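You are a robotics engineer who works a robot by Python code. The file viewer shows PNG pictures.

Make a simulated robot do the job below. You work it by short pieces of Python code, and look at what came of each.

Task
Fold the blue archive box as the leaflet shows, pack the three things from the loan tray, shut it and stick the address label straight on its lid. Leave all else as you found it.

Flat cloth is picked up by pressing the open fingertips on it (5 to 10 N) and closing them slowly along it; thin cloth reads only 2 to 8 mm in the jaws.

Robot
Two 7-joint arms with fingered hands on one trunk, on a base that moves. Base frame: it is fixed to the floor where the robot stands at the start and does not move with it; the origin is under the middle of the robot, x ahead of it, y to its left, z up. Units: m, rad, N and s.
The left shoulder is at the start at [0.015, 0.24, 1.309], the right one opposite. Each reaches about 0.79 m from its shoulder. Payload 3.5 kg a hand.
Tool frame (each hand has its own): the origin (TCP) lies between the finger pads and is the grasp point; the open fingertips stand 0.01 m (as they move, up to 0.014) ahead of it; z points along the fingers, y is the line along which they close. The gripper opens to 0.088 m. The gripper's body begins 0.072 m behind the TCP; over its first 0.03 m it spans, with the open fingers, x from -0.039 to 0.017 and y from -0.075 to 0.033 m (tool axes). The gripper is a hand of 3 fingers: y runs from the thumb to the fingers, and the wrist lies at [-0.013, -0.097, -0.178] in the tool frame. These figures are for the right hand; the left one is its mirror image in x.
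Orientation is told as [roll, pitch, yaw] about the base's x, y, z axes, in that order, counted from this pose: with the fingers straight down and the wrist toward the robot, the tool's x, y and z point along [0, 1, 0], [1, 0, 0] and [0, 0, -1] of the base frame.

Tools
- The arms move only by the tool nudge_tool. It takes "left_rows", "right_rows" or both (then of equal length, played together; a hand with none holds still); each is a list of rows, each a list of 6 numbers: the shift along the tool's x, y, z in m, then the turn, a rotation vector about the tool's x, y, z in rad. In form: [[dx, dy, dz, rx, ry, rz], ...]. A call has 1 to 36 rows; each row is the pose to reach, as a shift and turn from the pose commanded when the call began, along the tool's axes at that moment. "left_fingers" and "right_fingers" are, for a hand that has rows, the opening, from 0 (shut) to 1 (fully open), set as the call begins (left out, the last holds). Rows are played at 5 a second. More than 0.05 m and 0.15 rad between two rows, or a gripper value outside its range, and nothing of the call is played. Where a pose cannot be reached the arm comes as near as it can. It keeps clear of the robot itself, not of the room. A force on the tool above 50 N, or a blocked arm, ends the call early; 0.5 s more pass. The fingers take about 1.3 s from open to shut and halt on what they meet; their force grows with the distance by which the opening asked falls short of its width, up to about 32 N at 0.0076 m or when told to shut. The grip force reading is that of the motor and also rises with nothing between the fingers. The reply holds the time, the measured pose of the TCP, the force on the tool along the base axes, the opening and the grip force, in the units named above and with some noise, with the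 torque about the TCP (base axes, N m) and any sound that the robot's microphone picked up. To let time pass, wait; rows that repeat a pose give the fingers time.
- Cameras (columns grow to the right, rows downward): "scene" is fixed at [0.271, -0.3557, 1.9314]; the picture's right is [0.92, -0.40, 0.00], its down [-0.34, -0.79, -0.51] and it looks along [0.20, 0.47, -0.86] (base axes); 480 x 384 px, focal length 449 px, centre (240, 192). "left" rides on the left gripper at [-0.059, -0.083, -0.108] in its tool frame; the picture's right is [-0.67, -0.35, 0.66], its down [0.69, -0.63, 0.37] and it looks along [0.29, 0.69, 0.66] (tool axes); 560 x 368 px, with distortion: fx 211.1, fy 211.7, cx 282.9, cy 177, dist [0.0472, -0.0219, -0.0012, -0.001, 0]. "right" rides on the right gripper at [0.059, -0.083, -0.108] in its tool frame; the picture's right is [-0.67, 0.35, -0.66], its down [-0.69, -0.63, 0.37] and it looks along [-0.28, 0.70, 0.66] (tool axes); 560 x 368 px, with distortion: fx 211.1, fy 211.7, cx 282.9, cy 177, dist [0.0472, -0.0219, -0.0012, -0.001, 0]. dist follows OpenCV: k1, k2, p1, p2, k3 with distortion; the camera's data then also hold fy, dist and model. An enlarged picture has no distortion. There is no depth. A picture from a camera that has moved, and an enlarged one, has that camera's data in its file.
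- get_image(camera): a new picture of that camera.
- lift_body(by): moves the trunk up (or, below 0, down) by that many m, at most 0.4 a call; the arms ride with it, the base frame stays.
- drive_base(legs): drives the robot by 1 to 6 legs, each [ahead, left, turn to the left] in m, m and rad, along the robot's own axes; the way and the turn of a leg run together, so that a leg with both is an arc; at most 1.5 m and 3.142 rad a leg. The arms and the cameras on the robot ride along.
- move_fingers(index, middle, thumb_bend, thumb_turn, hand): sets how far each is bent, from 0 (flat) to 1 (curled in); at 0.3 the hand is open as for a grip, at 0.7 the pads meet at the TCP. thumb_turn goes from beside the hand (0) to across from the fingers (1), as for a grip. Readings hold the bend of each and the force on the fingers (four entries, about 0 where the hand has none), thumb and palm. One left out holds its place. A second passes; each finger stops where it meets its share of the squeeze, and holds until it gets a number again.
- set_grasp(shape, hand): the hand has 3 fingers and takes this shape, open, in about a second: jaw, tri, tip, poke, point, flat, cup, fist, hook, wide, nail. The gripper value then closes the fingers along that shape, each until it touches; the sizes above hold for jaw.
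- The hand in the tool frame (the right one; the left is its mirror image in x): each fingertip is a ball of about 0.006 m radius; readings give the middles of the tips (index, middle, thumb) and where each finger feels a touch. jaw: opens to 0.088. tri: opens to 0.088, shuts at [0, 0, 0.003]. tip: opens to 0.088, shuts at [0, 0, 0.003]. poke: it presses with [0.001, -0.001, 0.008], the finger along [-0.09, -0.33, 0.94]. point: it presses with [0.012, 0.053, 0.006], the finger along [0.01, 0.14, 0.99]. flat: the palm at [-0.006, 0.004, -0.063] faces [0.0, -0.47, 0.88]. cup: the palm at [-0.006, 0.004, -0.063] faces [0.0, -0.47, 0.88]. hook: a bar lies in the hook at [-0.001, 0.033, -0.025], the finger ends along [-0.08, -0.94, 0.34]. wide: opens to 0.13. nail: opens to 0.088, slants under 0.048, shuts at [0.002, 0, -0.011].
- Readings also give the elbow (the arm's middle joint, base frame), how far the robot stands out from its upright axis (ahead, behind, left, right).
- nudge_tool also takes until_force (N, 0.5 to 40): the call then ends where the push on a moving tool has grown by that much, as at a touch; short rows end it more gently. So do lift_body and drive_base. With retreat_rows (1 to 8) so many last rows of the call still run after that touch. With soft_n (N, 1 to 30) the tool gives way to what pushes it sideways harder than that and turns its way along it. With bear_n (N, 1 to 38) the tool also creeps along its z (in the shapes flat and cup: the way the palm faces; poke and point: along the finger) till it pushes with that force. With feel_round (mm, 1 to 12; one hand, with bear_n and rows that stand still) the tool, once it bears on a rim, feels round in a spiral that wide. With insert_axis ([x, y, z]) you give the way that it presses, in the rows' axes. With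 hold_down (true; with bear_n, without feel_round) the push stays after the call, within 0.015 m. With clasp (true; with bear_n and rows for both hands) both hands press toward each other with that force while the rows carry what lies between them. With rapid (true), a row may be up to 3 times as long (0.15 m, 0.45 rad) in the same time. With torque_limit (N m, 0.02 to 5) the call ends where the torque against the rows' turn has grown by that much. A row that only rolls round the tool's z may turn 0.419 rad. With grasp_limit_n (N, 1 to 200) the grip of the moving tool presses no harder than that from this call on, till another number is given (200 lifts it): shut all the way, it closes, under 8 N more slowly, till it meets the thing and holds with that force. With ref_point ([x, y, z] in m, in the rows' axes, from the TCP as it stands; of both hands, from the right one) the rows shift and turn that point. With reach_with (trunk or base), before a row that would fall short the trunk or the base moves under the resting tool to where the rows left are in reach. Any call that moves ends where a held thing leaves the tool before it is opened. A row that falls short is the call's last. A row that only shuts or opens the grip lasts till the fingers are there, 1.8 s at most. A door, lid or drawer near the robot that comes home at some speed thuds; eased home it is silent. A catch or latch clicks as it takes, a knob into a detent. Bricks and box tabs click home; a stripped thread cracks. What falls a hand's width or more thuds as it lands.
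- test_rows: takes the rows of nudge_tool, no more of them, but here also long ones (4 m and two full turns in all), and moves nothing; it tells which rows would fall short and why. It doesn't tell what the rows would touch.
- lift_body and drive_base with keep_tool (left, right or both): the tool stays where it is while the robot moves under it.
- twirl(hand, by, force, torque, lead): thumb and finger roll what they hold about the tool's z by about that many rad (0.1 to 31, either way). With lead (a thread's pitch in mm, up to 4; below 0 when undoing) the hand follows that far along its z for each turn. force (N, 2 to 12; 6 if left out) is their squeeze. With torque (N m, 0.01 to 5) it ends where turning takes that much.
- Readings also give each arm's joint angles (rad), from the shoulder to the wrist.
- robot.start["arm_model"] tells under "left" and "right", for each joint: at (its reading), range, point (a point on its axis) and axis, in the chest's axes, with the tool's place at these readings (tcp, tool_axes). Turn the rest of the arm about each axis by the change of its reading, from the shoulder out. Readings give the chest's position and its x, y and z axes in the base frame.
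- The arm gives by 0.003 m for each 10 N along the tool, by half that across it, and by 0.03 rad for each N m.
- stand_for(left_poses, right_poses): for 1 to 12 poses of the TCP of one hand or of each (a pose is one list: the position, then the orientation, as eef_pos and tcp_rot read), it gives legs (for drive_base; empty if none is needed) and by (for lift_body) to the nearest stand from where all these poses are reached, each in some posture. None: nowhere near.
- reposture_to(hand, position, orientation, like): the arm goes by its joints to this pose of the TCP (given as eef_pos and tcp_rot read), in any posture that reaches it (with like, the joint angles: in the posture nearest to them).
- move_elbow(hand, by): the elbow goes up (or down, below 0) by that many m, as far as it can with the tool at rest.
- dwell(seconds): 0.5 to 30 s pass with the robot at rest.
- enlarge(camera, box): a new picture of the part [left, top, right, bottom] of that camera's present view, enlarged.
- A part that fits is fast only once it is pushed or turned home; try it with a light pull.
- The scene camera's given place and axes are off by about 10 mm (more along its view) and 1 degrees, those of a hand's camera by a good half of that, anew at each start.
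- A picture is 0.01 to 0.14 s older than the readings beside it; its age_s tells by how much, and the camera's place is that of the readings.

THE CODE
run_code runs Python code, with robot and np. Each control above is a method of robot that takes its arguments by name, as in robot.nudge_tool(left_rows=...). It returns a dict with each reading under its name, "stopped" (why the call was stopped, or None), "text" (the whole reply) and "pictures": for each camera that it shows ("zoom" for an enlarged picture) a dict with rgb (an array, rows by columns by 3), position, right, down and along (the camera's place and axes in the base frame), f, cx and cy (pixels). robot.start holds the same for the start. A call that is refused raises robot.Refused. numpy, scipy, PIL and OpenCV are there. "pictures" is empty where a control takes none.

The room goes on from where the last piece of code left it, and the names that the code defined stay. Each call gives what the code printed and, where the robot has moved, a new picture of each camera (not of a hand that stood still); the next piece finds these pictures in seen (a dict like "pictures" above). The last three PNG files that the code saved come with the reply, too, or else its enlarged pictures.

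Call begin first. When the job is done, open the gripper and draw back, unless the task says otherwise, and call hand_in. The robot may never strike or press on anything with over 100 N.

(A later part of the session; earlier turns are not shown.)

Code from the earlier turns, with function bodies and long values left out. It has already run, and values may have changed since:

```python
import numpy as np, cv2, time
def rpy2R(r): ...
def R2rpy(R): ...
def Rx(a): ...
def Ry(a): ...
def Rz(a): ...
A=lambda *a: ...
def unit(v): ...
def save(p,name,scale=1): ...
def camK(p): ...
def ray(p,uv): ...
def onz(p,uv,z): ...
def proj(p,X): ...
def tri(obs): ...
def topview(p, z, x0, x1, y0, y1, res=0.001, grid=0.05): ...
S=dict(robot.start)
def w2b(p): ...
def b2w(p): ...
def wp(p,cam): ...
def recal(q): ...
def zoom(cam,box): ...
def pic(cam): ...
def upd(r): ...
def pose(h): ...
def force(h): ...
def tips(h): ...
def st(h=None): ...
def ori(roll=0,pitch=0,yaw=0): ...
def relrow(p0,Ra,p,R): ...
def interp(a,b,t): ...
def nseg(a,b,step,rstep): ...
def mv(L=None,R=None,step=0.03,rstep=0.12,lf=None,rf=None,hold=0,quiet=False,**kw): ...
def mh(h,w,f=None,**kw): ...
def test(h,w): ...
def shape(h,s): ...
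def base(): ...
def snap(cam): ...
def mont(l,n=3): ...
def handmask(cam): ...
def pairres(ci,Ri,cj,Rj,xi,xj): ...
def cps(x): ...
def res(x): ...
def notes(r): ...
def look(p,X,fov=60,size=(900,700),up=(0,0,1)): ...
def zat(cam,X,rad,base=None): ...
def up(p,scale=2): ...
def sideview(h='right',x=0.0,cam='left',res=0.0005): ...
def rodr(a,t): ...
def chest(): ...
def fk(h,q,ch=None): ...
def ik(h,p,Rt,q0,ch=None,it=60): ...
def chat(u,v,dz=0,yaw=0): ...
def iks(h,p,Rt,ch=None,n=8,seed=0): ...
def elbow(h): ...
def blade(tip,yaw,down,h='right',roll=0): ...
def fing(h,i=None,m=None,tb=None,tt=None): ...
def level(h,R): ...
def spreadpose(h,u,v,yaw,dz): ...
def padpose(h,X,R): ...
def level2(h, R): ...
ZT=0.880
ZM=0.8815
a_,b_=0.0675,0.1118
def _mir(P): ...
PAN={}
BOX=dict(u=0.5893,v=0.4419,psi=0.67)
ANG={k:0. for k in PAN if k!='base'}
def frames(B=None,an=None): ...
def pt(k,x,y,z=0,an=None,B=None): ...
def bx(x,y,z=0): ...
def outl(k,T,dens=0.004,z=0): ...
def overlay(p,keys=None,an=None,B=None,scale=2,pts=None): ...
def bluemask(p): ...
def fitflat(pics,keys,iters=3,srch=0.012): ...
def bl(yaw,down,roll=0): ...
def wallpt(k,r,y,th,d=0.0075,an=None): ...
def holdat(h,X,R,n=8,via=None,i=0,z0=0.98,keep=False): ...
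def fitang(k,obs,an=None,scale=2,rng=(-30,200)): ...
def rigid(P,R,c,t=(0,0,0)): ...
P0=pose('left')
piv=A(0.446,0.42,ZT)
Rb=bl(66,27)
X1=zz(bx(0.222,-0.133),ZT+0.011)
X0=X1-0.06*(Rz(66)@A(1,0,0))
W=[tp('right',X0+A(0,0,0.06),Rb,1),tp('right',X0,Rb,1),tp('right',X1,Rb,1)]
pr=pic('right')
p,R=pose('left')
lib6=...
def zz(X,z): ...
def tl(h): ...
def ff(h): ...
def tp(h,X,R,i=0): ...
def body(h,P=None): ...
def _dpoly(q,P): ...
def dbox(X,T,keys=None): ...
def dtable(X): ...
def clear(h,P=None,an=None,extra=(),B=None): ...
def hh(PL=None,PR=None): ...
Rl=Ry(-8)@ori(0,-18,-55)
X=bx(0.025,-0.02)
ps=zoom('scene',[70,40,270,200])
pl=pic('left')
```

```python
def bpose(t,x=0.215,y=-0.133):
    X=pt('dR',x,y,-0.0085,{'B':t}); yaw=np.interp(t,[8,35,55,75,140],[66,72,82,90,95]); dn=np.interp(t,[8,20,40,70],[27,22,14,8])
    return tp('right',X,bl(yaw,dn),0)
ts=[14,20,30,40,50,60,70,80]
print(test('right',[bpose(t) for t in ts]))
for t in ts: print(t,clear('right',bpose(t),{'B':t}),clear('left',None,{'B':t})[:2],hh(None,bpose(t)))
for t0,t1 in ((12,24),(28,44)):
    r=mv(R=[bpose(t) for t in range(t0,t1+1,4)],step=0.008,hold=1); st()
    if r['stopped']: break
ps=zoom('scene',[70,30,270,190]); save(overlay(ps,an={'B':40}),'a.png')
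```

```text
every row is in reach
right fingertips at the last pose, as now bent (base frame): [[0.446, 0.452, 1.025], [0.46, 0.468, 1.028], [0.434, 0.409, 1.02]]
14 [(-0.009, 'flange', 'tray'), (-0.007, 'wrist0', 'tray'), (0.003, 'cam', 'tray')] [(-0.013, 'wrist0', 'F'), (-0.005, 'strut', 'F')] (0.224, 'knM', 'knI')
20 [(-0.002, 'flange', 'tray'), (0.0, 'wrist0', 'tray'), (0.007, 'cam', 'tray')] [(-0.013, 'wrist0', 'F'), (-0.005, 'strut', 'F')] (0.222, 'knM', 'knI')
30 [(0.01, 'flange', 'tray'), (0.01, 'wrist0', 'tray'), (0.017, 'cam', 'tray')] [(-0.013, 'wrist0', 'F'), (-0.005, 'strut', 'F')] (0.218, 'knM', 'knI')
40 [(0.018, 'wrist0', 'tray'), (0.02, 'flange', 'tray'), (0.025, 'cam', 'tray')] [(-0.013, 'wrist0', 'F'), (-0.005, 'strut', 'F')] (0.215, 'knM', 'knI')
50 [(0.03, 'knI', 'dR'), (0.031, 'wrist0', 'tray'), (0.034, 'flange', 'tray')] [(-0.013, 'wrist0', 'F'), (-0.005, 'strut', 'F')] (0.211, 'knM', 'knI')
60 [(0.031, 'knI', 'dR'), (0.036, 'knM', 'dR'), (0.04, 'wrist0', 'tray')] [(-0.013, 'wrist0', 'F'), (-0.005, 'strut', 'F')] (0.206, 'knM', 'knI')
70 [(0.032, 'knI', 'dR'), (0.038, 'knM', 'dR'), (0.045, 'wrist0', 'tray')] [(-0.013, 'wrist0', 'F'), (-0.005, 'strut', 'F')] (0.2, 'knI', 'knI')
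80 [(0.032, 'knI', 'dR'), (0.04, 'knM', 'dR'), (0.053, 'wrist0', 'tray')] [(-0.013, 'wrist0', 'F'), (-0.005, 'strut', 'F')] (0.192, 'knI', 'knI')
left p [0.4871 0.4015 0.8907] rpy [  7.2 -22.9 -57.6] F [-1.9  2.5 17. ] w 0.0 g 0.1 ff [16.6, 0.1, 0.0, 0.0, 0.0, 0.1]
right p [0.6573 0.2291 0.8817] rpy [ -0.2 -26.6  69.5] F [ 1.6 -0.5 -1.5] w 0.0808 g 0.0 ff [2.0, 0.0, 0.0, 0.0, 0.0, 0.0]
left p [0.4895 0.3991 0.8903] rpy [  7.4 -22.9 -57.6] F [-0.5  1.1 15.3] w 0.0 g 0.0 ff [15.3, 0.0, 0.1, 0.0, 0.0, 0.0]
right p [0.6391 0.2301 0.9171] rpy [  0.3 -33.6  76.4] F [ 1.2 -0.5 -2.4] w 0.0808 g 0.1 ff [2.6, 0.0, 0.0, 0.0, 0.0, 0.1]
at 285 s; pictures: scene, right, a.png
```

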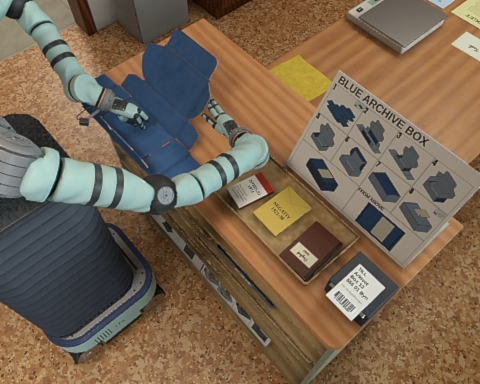

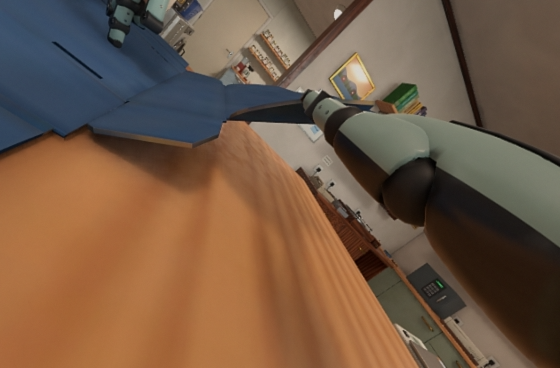

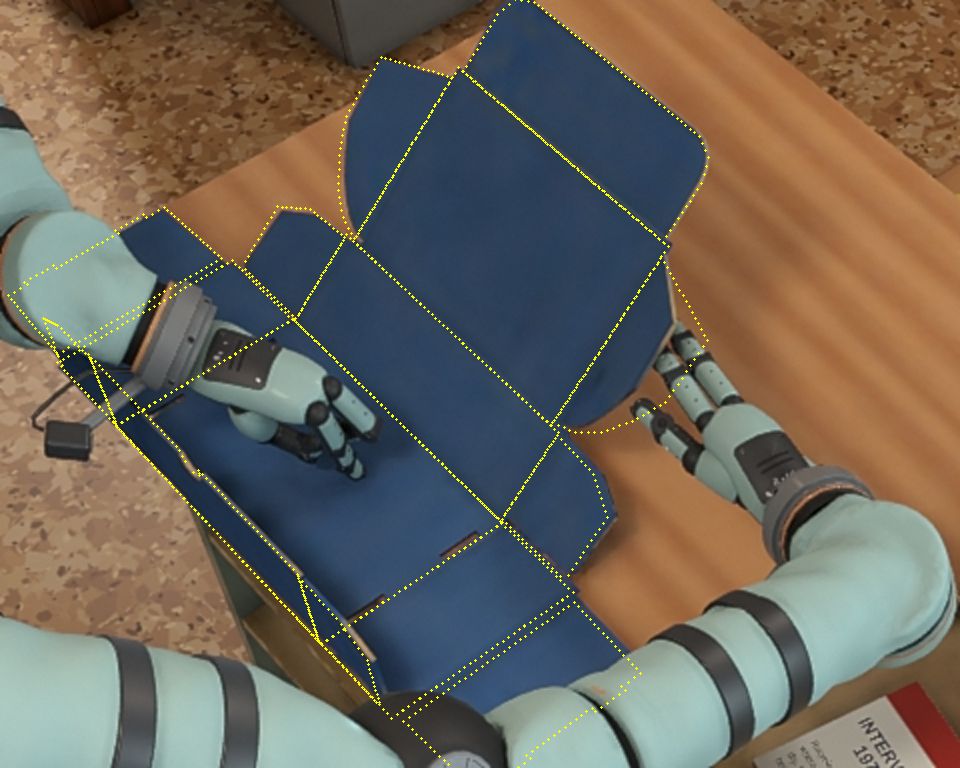

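```python
def bpose(t,x=0.225,y=-0.085):
    X=pt('lid',x,y,-0.0085,{'B':t}); yaw=np.interp(t,[35,55,75,140],[76,86,94,100]); dn=np.interp(t,[20,40,70,100],[22,14,8,8]); ro=np.interp(t,[40,80,140],[-25,-50,-80])
    return tp('right',X,bl(yaw,dn,ro),0)
ts=[42,50,60,70,80]
print(test('right',[bpose(t) for t in ts]))
ok=True
for t in ts:
    P=bpose(t); c=clear('right',P,{'B':t},extra=[('thumb',(P[0]+P[1]@tl('right')[2],0.007))]); print(t,c)
r=mv(R=bpose(43),step=0.008,rstep=0.08); st()
if not r['stopped']:
    r=mv(R=[bpose(t) for t in range(46,83,4)],step=0.008,hold=1); st()
ps=zoom('scene',[70,20,270,180]); save(overlay(ps,an={'B':76,'lid':10}),'a.png')
```

```text
every row is in reach
right fingertips at the last pose, as now bent (base frame): [[0.431, 0.499, 1.034], [0.437, 0.514, 1.048], [0.441, 0.46, 1.013]]
42 [(-0.007, 'knI', 'dR'), (-0.006, 'thumb', 'dR'), (-0.003, 'knM', 'dR')]
50 [(-0.009, 'knI', 'dR'), (-0.005, 'thumb', 'dR'), (0.003, 'knM', 'dR')]
60 [(-0.002, 'thumb', 'dR'), (-0.001, 'knI', 'dR'), (0.01, 'knM', 'dR')]
70 [(0.0, 'thumb', 'dR'), (0.006, 'knI', 'dR'), (0.016, 'knM', 'dR')]
80 [(0.001, 'thumb', 'dR'), (0.01, 'knI', 'dR'), (0.021, 'knM', 'dR')]
left p [0.4874 0.4037 0.8903] rpy [  7.2 -22.8 -57.6] F [-2.9  5.2 19. ] w 0.0 g 0.1 ff [18.8, 0.0, 0.0, 0.1, 0.0, 0.0]
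right p [0.6841 0.2801 0.9329] rpy [-30.1 -28.5 102.3] F [ 0.9 -0.3 -1.4] w 0.0001 g 0.1 ff [1.3, 0.0, 0.1, 0.0, 0.7, 0.0]
left p [0.4898 0.3999 0.8917] rpy [  7.3 -22.7 -57.6] F [ 1.3  0.9 19.7] w 0.0 g 0.0 ff [19.3, 0.1, 0.0, 0.0, 0.1, 0.0]
right p [0.6297 0.2953 1.0067] rpy [-55.7 -21.  132.1] F [ 1.5  0.  -0.3] w 0.0001 g 0.2 ff [0.8, 0.1, 0.1, 0.0, 0.5, 0.1]
at 292 s; pictures: scene, right, a.png
```

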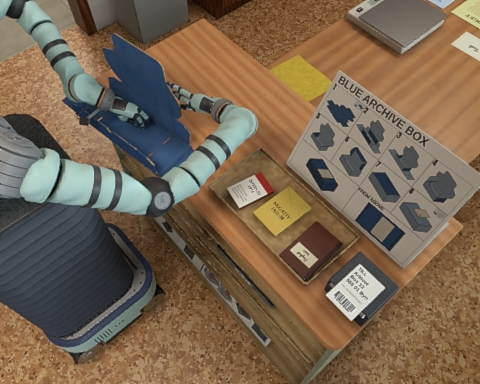

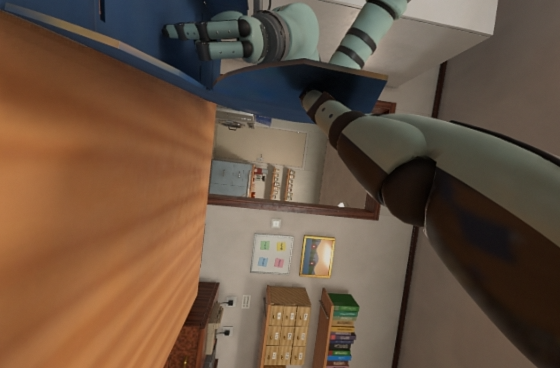

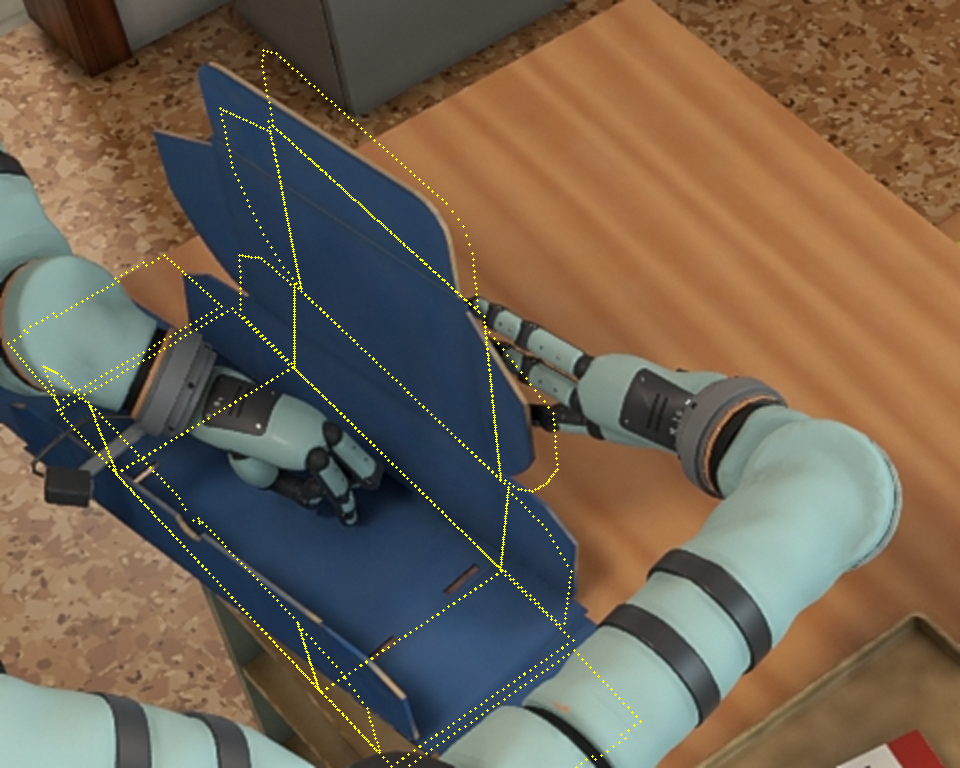

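```python
p,R=pose('right')
mv(R=[bpose(70,y=-0.13),bpose(60,y=-0.19),tp('right',(0.60,0.16,1.03),bl(75,20,0),0)],step=0.015); st('right')
ps=zoom('scene',[60,20,260,180]); pr=pic('right'); save(ps,'a.png',2)
BOX.update(psi=14,u=0.459,v=0.414)
fitflat([ps,pr],['oL','iL','oR','iR'],srch=0.02,iters=4)
save(overlay(ps,an={'B':55,'lid':2}),'a.png'); save(overlay(pr,an={'B':55,'lid':2}),'b.png')
```

```text
> right hand out of reach, approached as far as the arm can: row 9 (row 9: the arm is stretched; short by 0.006 m and 0.017 rad)
   right off target by 0.1172 m 44.6 deg
right p [0.6667 0.1884 0.9677] rpy [-42.9 -26.8 118.8] F [-0.2  0.4  0. ] w 0.0807 g 0.0 ff [0.1, 0.0, 0.0, 0.1, 0.1, 0.0]
fit {'u': 0.4614, 'v': 0.4146, 'psi': 9.2421} 24 grow 0.0012 med 0.0001
at 295 s; pictures: scene, right, a.png, b.png
```

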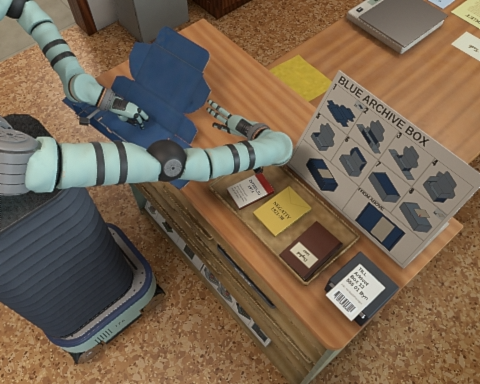

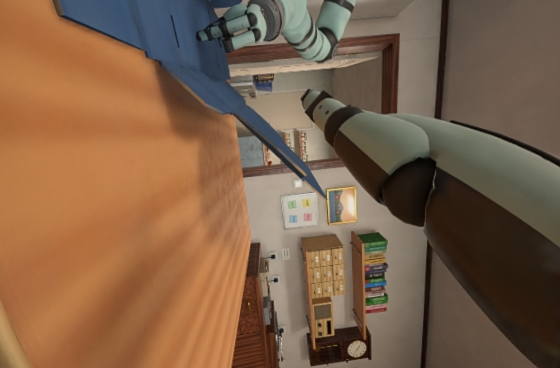

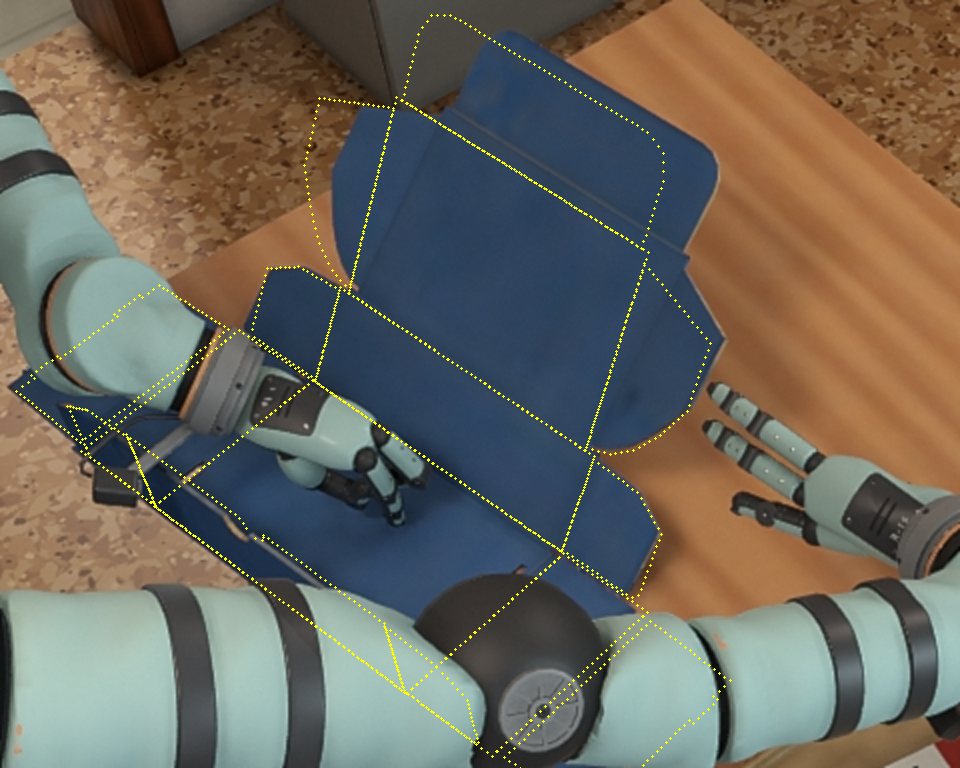

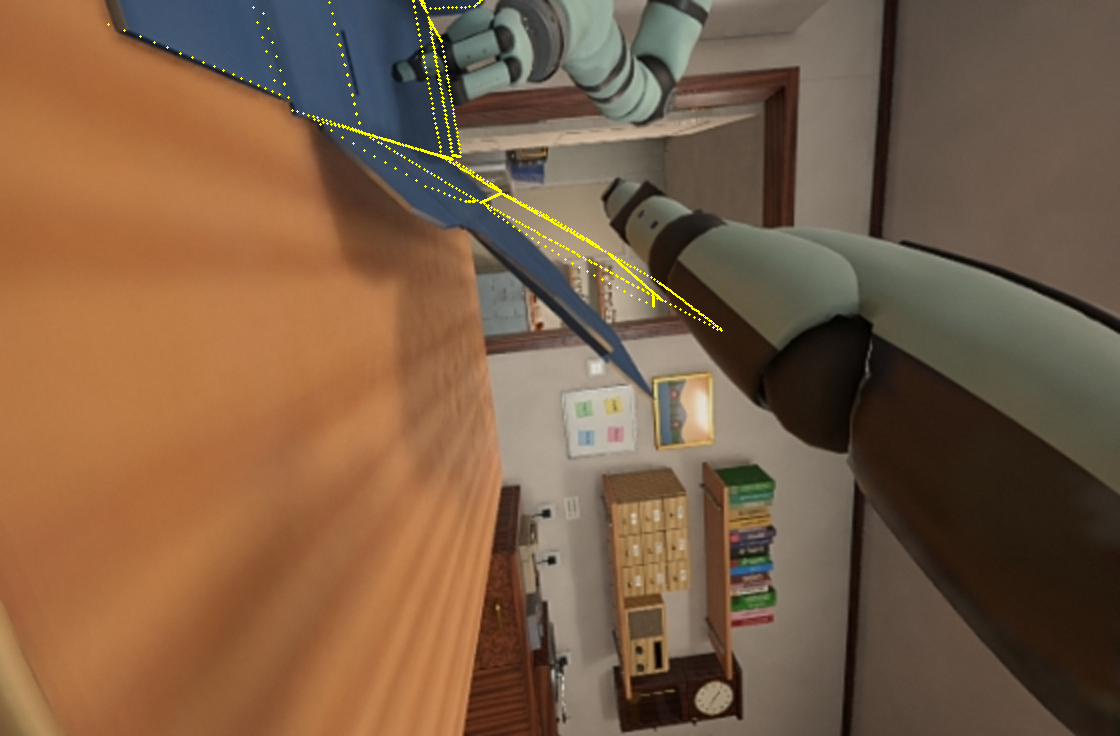

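```python
lib7=r'''
def fitpts(obs,free,scale=2,apply=True):
    """obs: (picture, panel, (x,y), pixel in scaled picture); free: names of BOX or ANG entries"""
    from scipy.optimize import least_squares
    x0=np.array([BOX.get(k,ZM if k=='z' else 0) if k not in ANG else ANG[k] for k in free],float); sc=np.array([0.001 if k in 'uvz' else 0.5 for k in free])
    def un(x):
        B=dict(BOX); an={}
        for k,v in zip(free,x): (an if k in ANG else B)[k]=float(v)
        return B,an
    def rs(x):
        T=frames(*un(x))
        return np.r_[np.concatenate([proj(p,T[k][1]+T[k][0]@A(*xy,0))[0]-((np.array(uv)+.5)/scale-.5) for p,k,xy,uv in obs]),(x-x0)/sc*0.01]
    s=least_squares(rs,x0,x_scale=sc); B,an=un(s.x)
    print('fitpts',{k:round(float(v),4 if k in 'uvz' else 1) for k,v in zip(free,s.x)},'res',np.round(np.linalg.norm(s.fun[:2*len(obs)].reshape(-1,2),axis=1),1))
    if apply: BOX.update(B); ANG.update(an)
def chk(h,w,an=None,tol=0.0,verbose=True,skip=()):
    if isinstance(w,tuple): w=[w]
    cur=pose(h); ww=[cur]
    for a in w: ww.append((ww[-1][0] if a[0] is None else np.array(a[0],float), ww[-1][1] if a[1] is None else a[1]))
    t=test(h,ww[1:][:36]) if len(ww)<=37 else test(h,ww[1::int(np.ceil(len(ww)/35))]); ok=t.startswith('every row is in reach')
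    if not ok: print(h,'REACH:',t[:600])
    worst=(9,)
    for i in range(len(ww)-1):
        n=nseg(ww[i],ww[i+1],0.03,0.15)
        for j in range(n):
            c=[x for x in clear(h,interp(ww[i],ww[i+1],(j+1)/n),an) if x[2] not in skip]
            if c: worst=min(worst,c[0]+(i,))
    if worst[0]<tol: ok=False
    if verbose or not ok: print(h,'clearance',worst,'ok' if ok else 'NOT OK')
    return ok
class Stop(Exception): pass
def go(h,w,an=None,tol=0.0,skip=(),**kw):
    if not chk(h,w,an,tol,verbose=False,skip=skip): raise Stop('check failed')
    r=mh(h,w,**kw)
    if r['stopped'] and 'until_force' not in kw: raise Stop(str(r['stopped']))
    return r
'''
open('/workdir/lib7.py','w').write(lib7); exec(lib7)
ANG.update(B=52,lid=-8)
fitpts([(ps,'B',(a_,.11),(315,380)),(ps,'eBL',(.116,.172),(268,268)),(ps,'eBR',(.116,-.172),(662,534)),(ps,'lid',(.263,.1025),(446,106)),(ps,'lid',(.263,-.1025),(689,257)),(ps,'dL',(.236,.161),(367,108)),(ps,'dR',(.236,-.161),(724,339)),(ps,'iL',(-.0605,.2538),(9,387)),(ps,'iL',(.0605,.2538),(161,287)),(ps,'dL',(.136,.1025),(352,291)),(pr,'iR',(.0605,-.2538),(122,33)),(pr,'oR',(.067,-.1818),(294,113))],['u','v','psi','B','lid','dL','dR'])
go('right',[tp('right',(0.58,0.18,1.06),bl(70,20,0),0),tp('right',(0.48,0.13,1.08),bl(50,30,0),0)])
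ps=zoom('scene',[60,20,260,180]); save(overlay(ps),'a.png')
```

```text
fitpts {'u': 0.4615, 'v': 0.4168, 'psi': 9.4, 'B': 51.8, 'lid': -14.3, 'dL': -7.6, 'dR': 17.1} res [1.2 0.7 1.8 1.1 0.6 0.5 2.3 2.8 2.8 1.6 1.8 0.7]
at 299 s; pictures: scene, right, a.png
```

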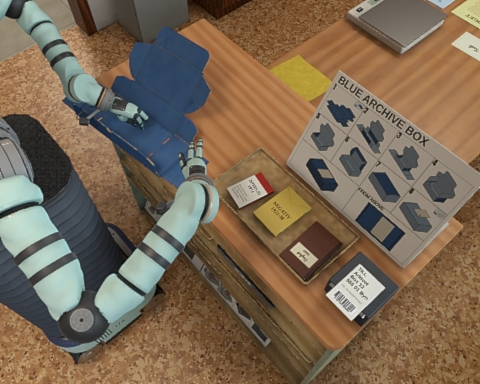

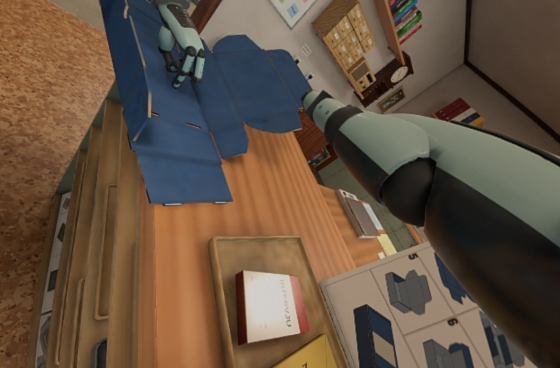

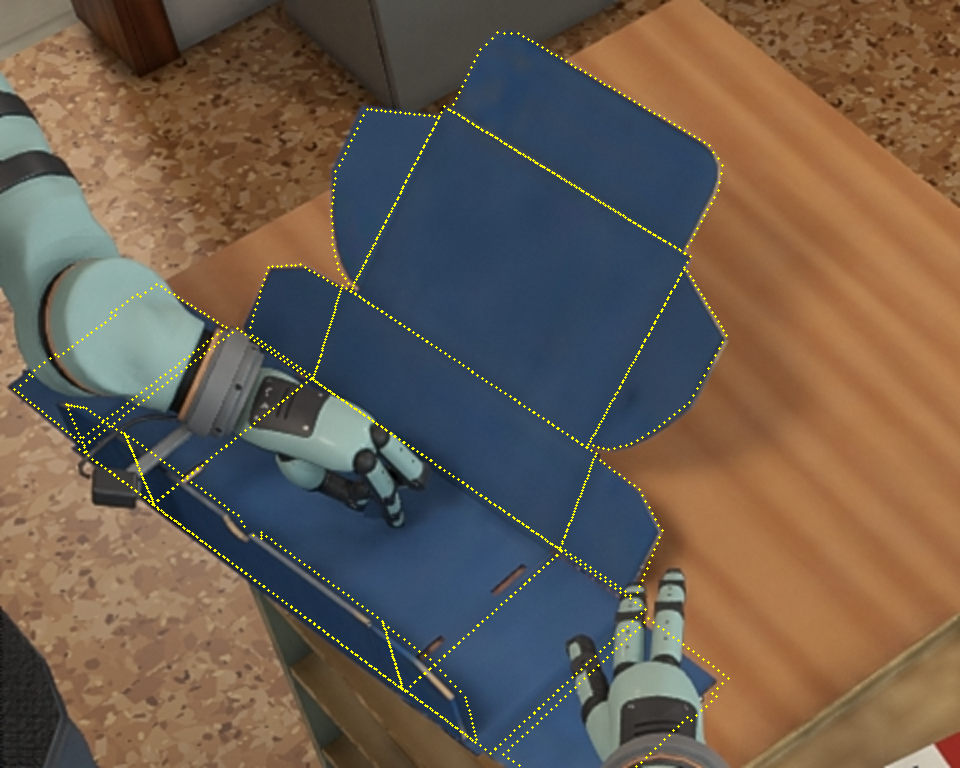

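```python
p,R=pose('left'); mv(L=[(p+A(0.003,0,0.02),None),(p+A(-0.01,0,0.11),None)],step=0.015)
X=bx(-a_-0.004,0.0,0.042); Rg=ori(0,0,BOX['psi'])
mv(L=[(X+A(0,0,0.085),Rg)]); shape('left','jaw'); mv(L=(None,None),lf=0.55,hold=2)
ps=zoom('scene',[60,20,260,180]); save(overlay(ps),'a.png')
mv(L=[(X,Rg)],step=0.015); st('left')
mv(L=(None,None),lf=0,hold=6,grasp_limit_n=8); st('left'); print(tl('left'))
c=bx(0,0); tgt=A(0.517,0.42,c[2])
mv(L=rigid(pose('left'),Rz(-BOX['psi']),c,tgt-c),step=0.006,rstep=0.03); st('left')
mv(L=(None,None),lf=0.6,hold=4,grasp_limit_n=200)
p,R=pose('left'); mv(L=[(p+A(0,0,0.08),None),((0.46,0.62,1.02),ori(0,0,-60))],step=0.025)
BOX.update(u=0.517,v=0.42,psi=0)
ps=zoom('scene',[70,20,270,180]); pl=pic('left'); fitflat([ps,pl],['oL','iL','oR','iR'],srch=0.02,iters=4); save(overlay(ps),'b.png'); save(overlay(pl),'c.png')
```

```text
left off target by 0.0053 m 0.2 deg
  > left hand out of reach, approached as far as the arm can: row 11 (row 11: joint 7 at its end (1 is at the shoulder); short by 0.011 m and 0.14 rad)
   left off target by 0.0113 m 7.2 deg
left p [0.3922 0.4038 0.9255] rpy [-0.1 -0.3  9. ] F [ 0.2 -0.1 -0.3] w 0.0487 g 0.0 ff [0.0, 0.0, 0.0, 0.0, 0.0, 0.0]
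left p [0.3923 0.4039 0.9256] rpy [-0.1 -0.2  9.2] F [ 0.2  0.3 -0.9] w 0.0001 g 7.8 ff [7.6, 1.3, 0.0, 0.0, 8.7, 0.0]
[[-0.0062  0.0031  0.0042]
 [ 0.0091  0.0038  0.0037]
 [-0.001  -0.0079  0.003 ]]
left p [0.4461 0.4194 0.9241] rpy [-0.2 -0.1 -0.2] F [0.1 0.1 1.2] w 0.0001 g 7.8 ff [8.1, 1.3, 0.1, 0.0, 9.8, 0.1]
fit {'u': 0.5075, 'v': 0.4194, 'psi': -5.8214} 93 grow -0.0003 med 0.0005
at 319 s; pictures: scene, left, a.png, b.png, c.png
```

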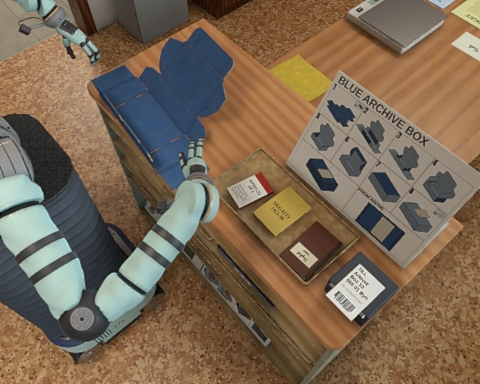

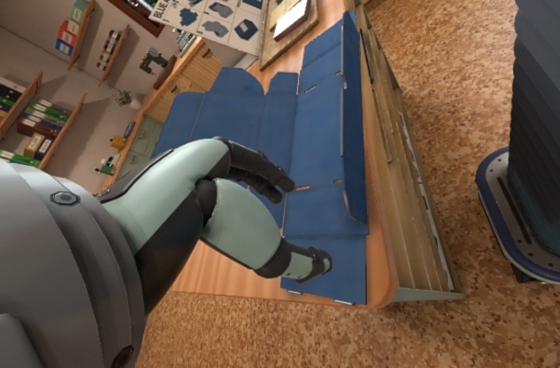

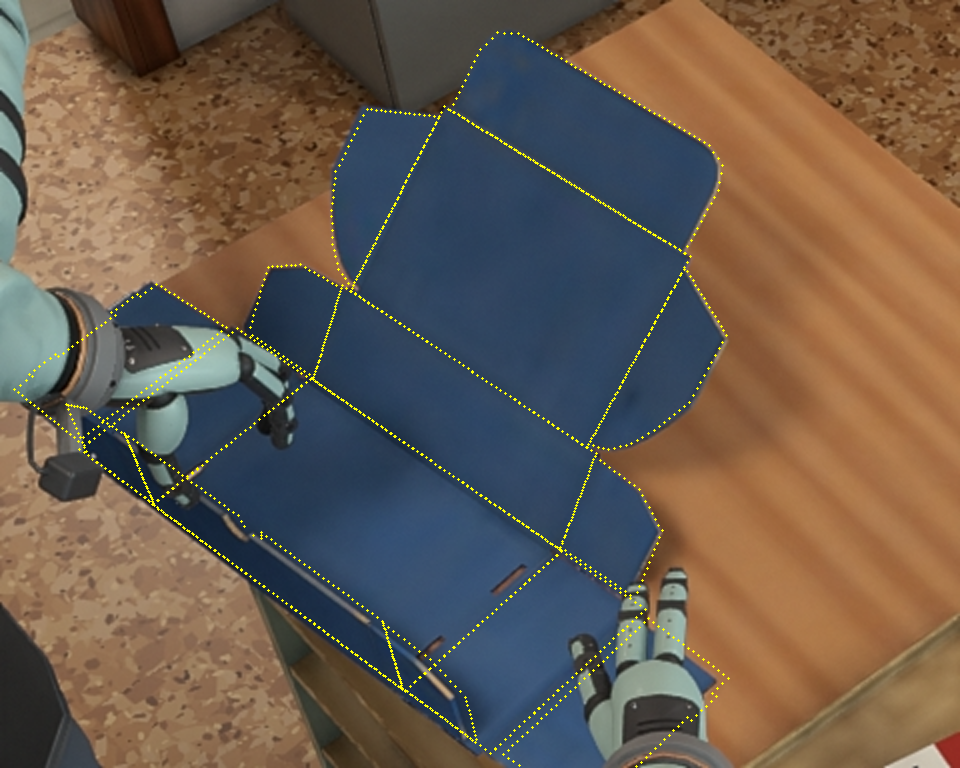

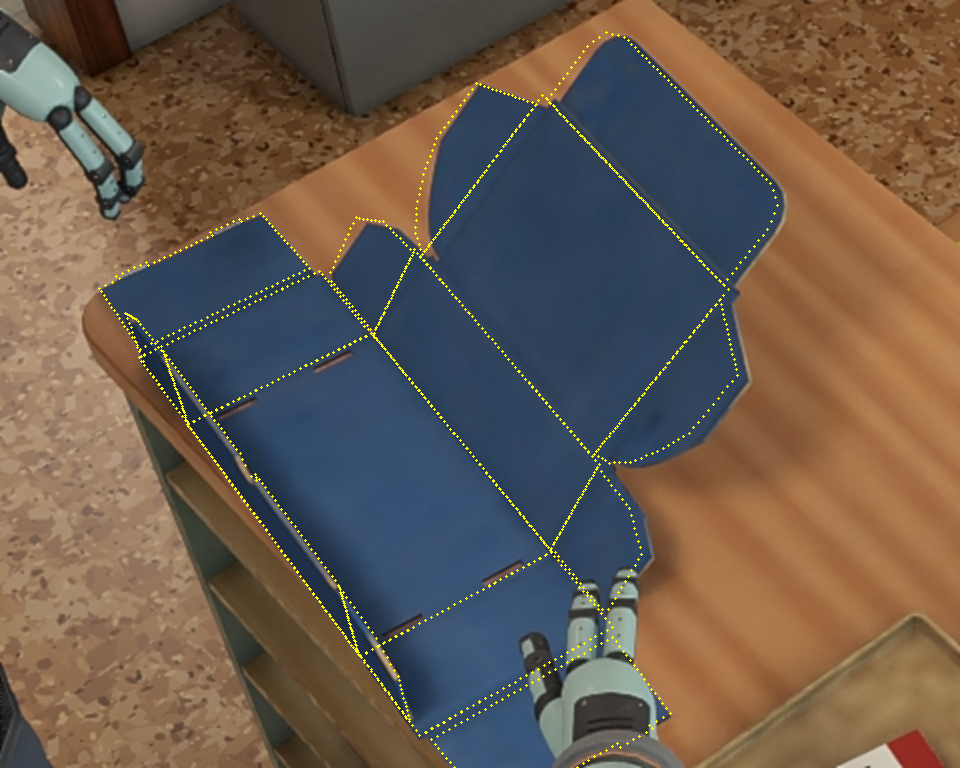

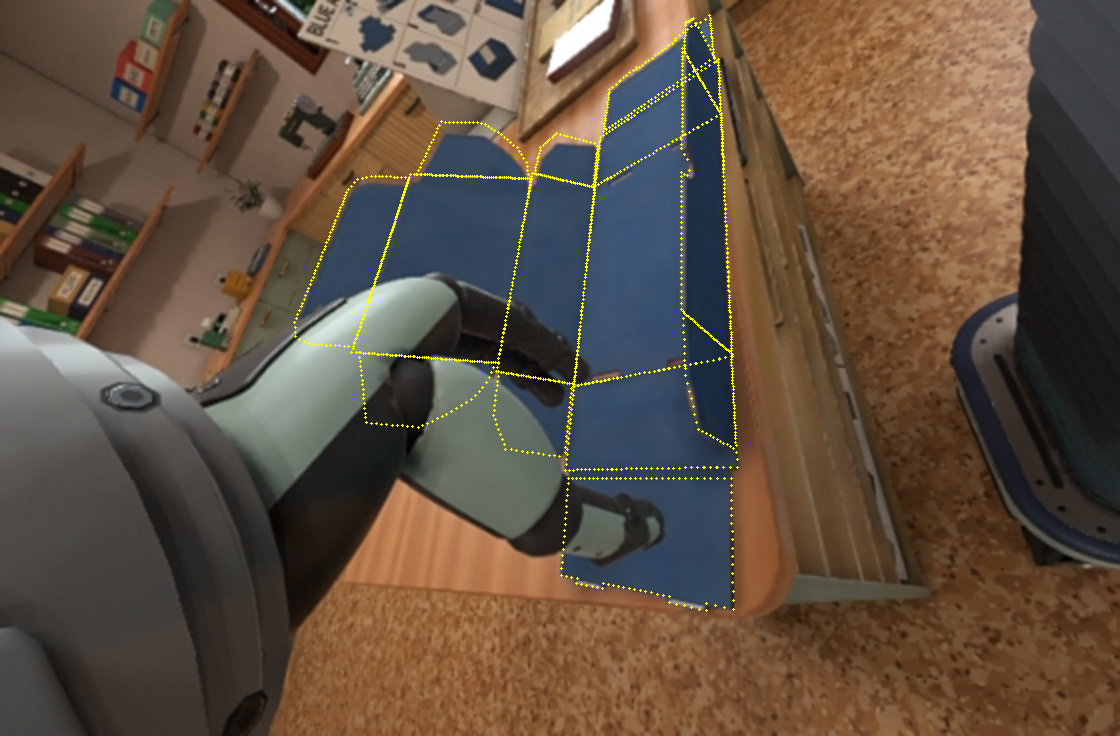

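```python
ANG.update(B=41,lid=0,dL=0,dR=10,F=89)
shape('left','poke')
Rl=Rz(BOX['psi'])@ori(0,-12,-90); X=bx(-0.022,0.135)
for B in (100,120,140): print(B,clear('left',tp('left',zz(X,0.888),Rl),{'B':B,'lid':12}))
def holdat(h,X,R,n=16,via=None,i=0,z0=0.98,tol=0.0,an=None):
    X=np.array(X,float)
    go(h,([via] if via else [])+[tp(h,zz(X,z0),R,i),tp(h,zz(X,0.897),R,i)],step=0.025,tol=tol,an=an)
    mh(h,tp(h,zz(X,0.88),R,i),step=0.002,until_force=3,quiet=True)
    mh(h,(None,None),hold=5,bear_n=n,quiet=True); st(h); print('  tip',tips(h)[i])
print(fing('right',0.28,0.28))
def bpose(t,r=0.155,y=-0.06):
    X=pt('B',a_+r,y,-0.009,{'B':t}); yaw=np.interp(t,[35,60,90,140],[72,82,92,95])+BOX['psi']; dn=np.interp(t,[30,60,90,140],[15,12,12,20]); ro=np.interp(t,[40,90,140],[60,70,45])
    R=bl(yaw,dn,ro); return X-R@(tl('right')[0]+tl('right')[1])/2,R
for t in (40,60,80,100,120,140):
    P=bpose(t); o=iks('right',*P,n=5); print(t,o[0][:2] if o else None,clear('right',P,{'B':t},extra=[('thumb',(P[0]+P[1]@tl('right')[2],0.007))]))
```

```text
100 [(0.032, 'thb', 'eFL'), (0.034, 'knI', 'eFL'), (0.036, 'flange', 'dL')]
120 [(-0.002, 'palm', 'dL'), (0.007, 'knM', 'dL'), (0.018, 'flange', 'dL')]
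140 [(0.001, 'knI', 'dL'), (0.005, 'thb', 'dL'), (0.01, 'knM', 'dL')]
[[ 0.0048  0.0522  0.0011]
 [-0.0089  0.0533  0.0033]
 [ 0.034   0.0475 -0.0391]]
40 (np.float64(0.7265238074332818), array([ 0.7227,  0.3717, -0.1443,  0.8639,  2.1358, -1.4482, -0.0251])) [(-0.007, 'knM', 'dR'), (-0.004, 'palm', 'dR'), (0.003, 'knI', 'dR')]
60 (np.float64(0.6774772694250715), array([ 0.6747,  0.276 ,  0.1097,  1.0331,  2.0869, -1.8081,  0.2729])) [(-0.009, 'palm', 'dR'), (-0.002, 'thb', 'dR'), (0.0, 'knI', 'dR')]
80 (np.float64(0.6020173092254475), array([ 0.5881,  0.3592, -0.0134,  1.2447,  2.2603, -1.8526,  0.4599])) [(-0.011, 'thb', 'dR'), (0.0, 'thumb', 'tuck'), (0.008, 'palm', 'dR')]
100 (np.float64(0.5592181224228718), array([ 0.4743,  0.4112, -0.0727,  1.4758,  2.3031, -1.8535,  0.501 ])) [(0.002, 'thb', 'dR'), (0.017, 'flange', 'dR'), (0.017, 'thumb', 'tuck')]
120 (np.float64(0.63294102376054), array([ 0.3378,  0.3989, -0.0683,  1.6944,  2.2294, -1.8806,  0.4239])) [(0.013, 'thb', 'dR'), (0.024, 'flange', 'dR'), (0.027, 'thumb', 'tuck')]
140 (np.float64(0.6933443856667985), array([ 0.2121,  0.3565, -0.0692,  1.8199,  2.1413, -1.9297,  0.2749])) [(0.024, 'thb', 'dR'), (0.034, 'flange', 'dR'), (0.036, 'thumb', 'lid')]
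at 322 s; pictures: scene, right, left
```

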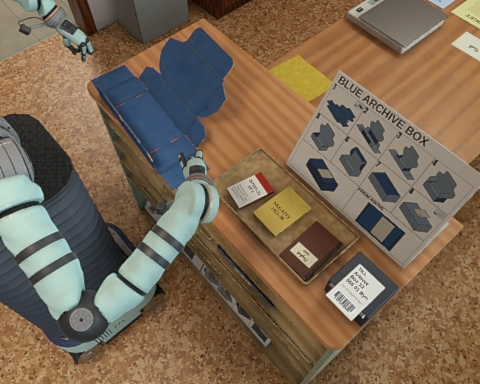

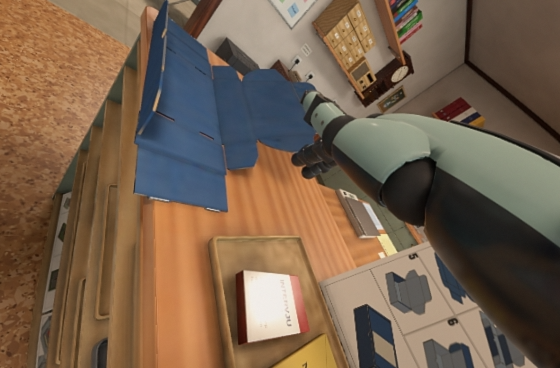

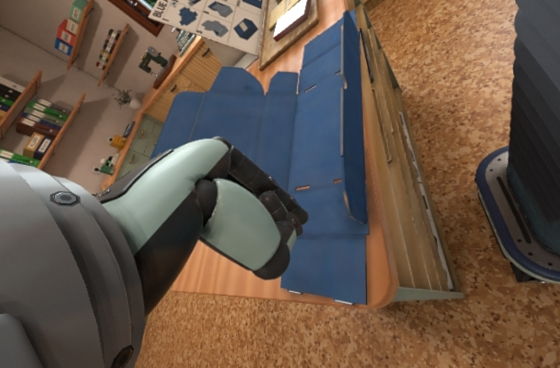

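```python
upd(robot.drive_base(legs=[[0.04,0,0]])); upd(robot.lift_body(by=-0.03)); print(base()); st()
X=bx(-0.025,0.152)
for B in (100,110,120,130,140): print(B,clear('left',tp('left',zz(X,0.888),Rl),{'B':B,'lid':12}))
holdat('left',X,Rl,n=18)
def bpose(t,r=0.15,y=-0.07):
    X=pt('B',a_+r,y,-0.009,{'B':t}); yaw=np.interp(t,[35,60,85,140],[84,96,104,102])+BOX['psi']; dn=np.interp(t,[30,60,90,140],[15,12,12,20]); ro=np.interp(t,[40,90,140],[60,70,45])
    R=bl(yaw,dn,ro); return X-R@(tl('right')[0]+tl('right')[1])/2,R
W=[tp('right',(0.58,0.2,1.03),bl(70,20,30),0),bpose(30,y=-0.2),bpose(30)]+[bpose(t) for t in (40,60,80,100,120,140)]
print(test('right',W))
for t in (30,40,60,80,100,120,140):
    P=bpose(t); print(t,clear('right',P,{'B':max(t,41)},extra=[('thumb',(P[0]+P[1]@tl('right')[2],0.007))]))
```

```text
(array([0.1305, 0.4363]), np.float64(-0.12264633532673841))
left p [0.5006 0.6209 0.991 ] rpy [  0.1  -0.1 -59.9] F [0.2 0.5 0.3] w 0.0 g 0.0 ff [0.0, 0.0, 0.1, 0.0, 0.1, 0.1]
right p [0.4831 0.0708 1.0098] rpy [  0.2 -17.   49.6] F [ 0.1  0.9 -0.4] w 0.0349 g 0.1 ff [0.1, 0.0, 0.0, 0.0, 0.0, 0.1]
100 [(0.032, 'knI', 'eFL'), (0.033, 'thb', 'eFL'), (0.042, 'palm', 'dL')]
110 [(0.023, 'palm', 'dL'), (0.028, 'knM', 'dL'), (0.032, 'knI', 'eFL')]
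120 [(0.007, 'palm', 'dL'), (0.009, 'knM', 'dL'), (0.022, 'knI', 'dL')]
130 [(-0.01, 'knM', 'dL'), (0.0, 'knI', 'dL'), (0.003, 'palm', 'dL')]
140 [(0.0, 'knI', 'dL'), (0.009, 'knM', 'dL'), (0.014, 'thb', 'dL')]
left p [0.5007 0.5708 0.8914] rpy [ -0.2 -12.4 -95.9] F [ 0.4 -0.6 18.5] w 0.0 g 0.1 ff [18.0, 0.0, 0.1, 0.0, 0.0, 0.0]
  tip [0.498  0.5712 0.8898]
every row is in reach
right fingertips at the last pose, as now bent (base frame): [[0.32, 0.481, 0.99], [0.329, 0.483, 0.979], [0.324, 0.463, 1.036]]
30 [(-0.008, 'thumb', 'lid'), (-0.001, 'thb', 'dR'), (0.008, 'palm', 'dR')]
40 [(-0.005, 'thb', 'dR'), (-0.003, 'knI', 'dR'), (-0.002, 'palm', 'dR')]
60 [(-0.004, 'thb', 'dR'), (-0.0, 'thumb', 'tuck'), (0.013, 'knI', 'dR')]
80 [(0.006, 'thumb', 'tuck'), (0.011, 'thb', 'dR'), (0.032, 'knI', 'dR')]
100 [(0.019, 'thb', 'dR'), (0.021, 'thumb', 'tuck'), (0.038, 'flange', 'dR')]
120 [(0.026, 'thb', 'dR'), (0.029, 'thumb', 'lid'), (0.043, 'flange', 'dR')]
140 [(0.033, 'thb', 'dR'), (0.037, 'thumb', 'lid'), (0.047, 'flange', 'dR')]
at 331 s; pictures: scene, right, left
```

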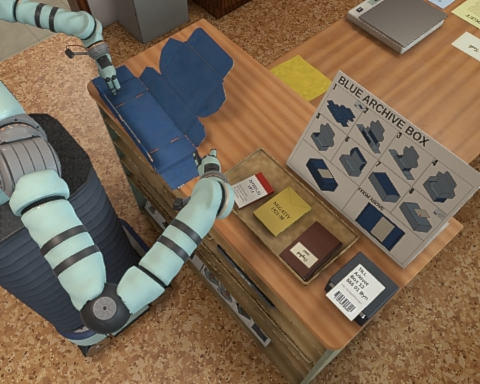

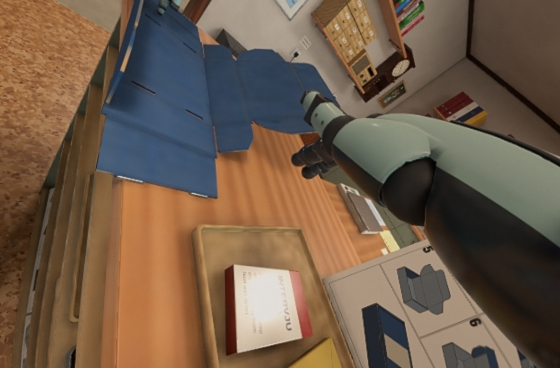

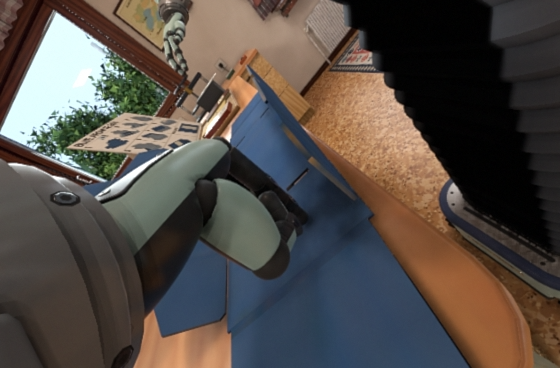

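```python
p,R=pose('left'); mv(L=(p+A(0,0,0.02),None),quiet=True)
Rl=Rz(BOX['psi'])@ori(0,-26,-90); X=bx(-0.02,0.172)
for B in (110,120,130,140): print(B,clear('left',tp('left',zz(X,0.888),Rl),{'B':B,'lid':12}))
holdat('left',X,Rl,n=18,z0=0.91)
def bpose(t,r=0.15,y=-0.07):
    X=pt('B',a_+r,y,-0.009,{'B':t}); yaw=np.interp(t,[35,60,85,140],[84,94,102,102])+BOX['psi']; dn=np.interp(t,[30,60,90,140],[8,8,10,20]); ro=np.interp(t,[30,60,90,140],[125,110,85,45])
    R=bl(yaw,dn,ro); return X-R@(tl('right')[0]+tl('right')[1])/2,R
W=[tp('right',(0.58,0.2,1.03),bl(70,15,70),0),bpose(30,y=-0.19),bpose(30)]+[bpose(t) for t in (40,60,80,100,120,140)]
print(test('right',W))
for t in (30,40,60,80,100,120,140):
    P=bpose(t); print(t,clear('right',P,{'B':max(t,41)},extra=[('thumb',(P[0]+P[1]@tl('right')[2],0.007))]),body('right',P)['wrist'][0])
```

```text
110 [(0.03, 'knM', 'dL'), (0.037, 'flange', 'iL'), (0.039, 'thb', 'iL')]
120 [(0.016, 'knM', 'dL'), (0.022, 'knI', 'dL'), (0.037, 'flange', 'iL')]
130 [(0.007, 'knI', 'dL'), (0.012, 'knM', 'dL'), (0.037, 'flange', 'iL')]
140 [(0.011, 'knI', 'dL'), (0.022, 'knM', 'dL'), (0.037, 'flange', 'iL')]
left p [0.5095 0.5905 0.8907] rpy [  0.  -26.4 -95.6] F [-1.2 -0.1 19.6] w 0.0 g 0.1 ff [19.1, 0.0, 0.1, 0.1, 0.0, 0.1]
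  tip [0.5078 0.5875 0.8891]
every row is in reach
right fingertips at the last pose, as now bent (base frame): [[0.321, 0.48, 0.989], [0.33, 0.483, 0.979], [0.325, 0.462, 1.035]]
30 [(0.004, 'thb', 'dR'), (0.005, 'wrist', 'tray'), (0.02, 'flange', 'dR')] [0.6579 0.0994 0.9648]
40 [(-0.006, 'thb', 'dR'), (0.007, 'palm', 'dR'), (0.01, 'thumb', 'lid')] [0.6538 0.0992 0.9876]
60 [(-0.004, 'thb', 'dR'), (0.015, 'palm', 'dR'), (0.018, 'thumb', 'lid')] [0.6513 0.1007 1.0247]
80 [(0.009, 'thb', 'dR'), (0.024, 'thumb', 'lid'), (0.029, 'flange', 'dR')] [0.6336 0.1084 1.054 ]
100 [(0.017, 'thb', 'dR'), (0.029, 'thumb', 'lid'), (0.035, 'flange', 'dR')] [0.5907 0.1173 1.0719]
120 [(0.025, 'thb', 'dR'), (0.033, 'thumb', 'lid'), (0.041, 'flange', 'dR')] [0.5419 0.1272 1.0774]
140 [(0.033, 'thb', 'dR'), (0.037, 'thumb', 'lid'), (0.047, 'flange', 'dR')] [0.4997 0.1379 1.0664]
at 336 s; pictures: scene, left
```

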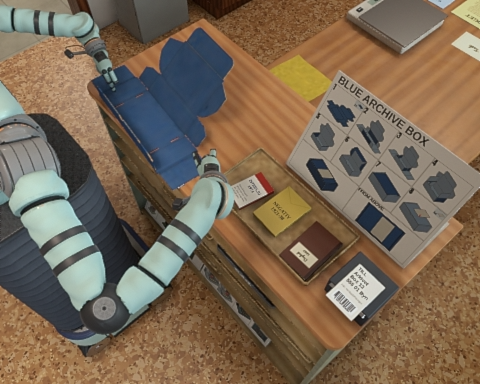

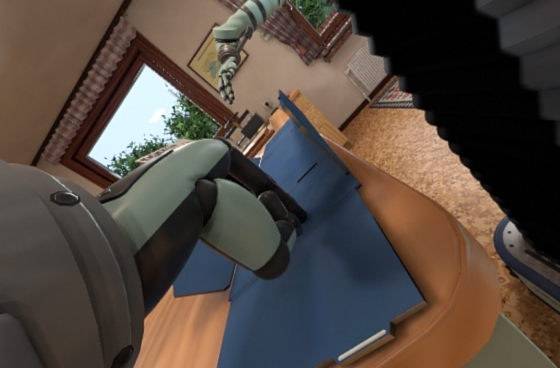

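```python
def bpose(t,r=0.15,y=-0.07):
    X=pt('B',a_+r,y,-0.009,{'B':t}); yaw=np.interp(t,[35,60,85,140],[84,94,102,102])+BOX['psi']; dn=np.interp(t,[30,60,90,140],[11,9,10,20]); ro=np.interp(t,[30,60,90,140],[125,110,85,45])
    R=bl(yaw,dn,ro); return X-R@(tl('right')[0]+tl('right')[1])/2,R
go('right',[tp('right',(0.58,0.17,1.04),bl(70,15,70),0),tp('right',(0.67,0.20,1.02),bl(76,12,120),0),bpose(31,y=-0.185)],step=0.02); st('right'); print(elbow('right'))
go('right',[bpose(31,y=-0.08)],step=0.01,skip=('dR',)); st('right')
r=mv(R=[bpose(t) for t in range(36,113,4)],step=0.012,rstep=0.1,hold=1); st()
ps=zoom('scene',[60,10,260,170]); save(overlay(ps,an={'B':106,'lid':10}),'a.png')
pr=pic('right'); save(overlay(pr,an={'B':106,'lid':10}),'b.png')
```

```text
right p [0.6557 0.1889 0.9809] rpy [106.4  32.4  32.5] F [0.3 0.2 0.5] w 0.0349 g 0.1 ff [0.0, 0.1, 0.0, 0.0, 0.1, 0.0]
[0.3873 0.0742 1.0657]
right p [0.6629 0.2935 0.979 ] rpy [106.4  32.4  32.5] F [0.3 0.2 0.1] w 0.0349 g 0.1 ff [0.1, 0.1, 0.0, 0.0, 0.0, 0.0]
left p [0.5083 0.5916 0.8909] rpy [  0.1 -26.3 -95.6] F [-4.4 -3.6 21.3] w 0.0 g 0.1 ff [21.4, 0.0, 0.0, 0.1, 0.1, 0.0]
right p [0.49   0.3056 1.0212] rpy [64.3 -5.7 53.2] F [ 1.8 -0.1  1.4] w 0.0344 g 0.8 ff [0.5, 0.6, 0.1, 0.0, 0.0, 0.0]
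at 350 s; pictures: scene, right, a.png, b.png
```

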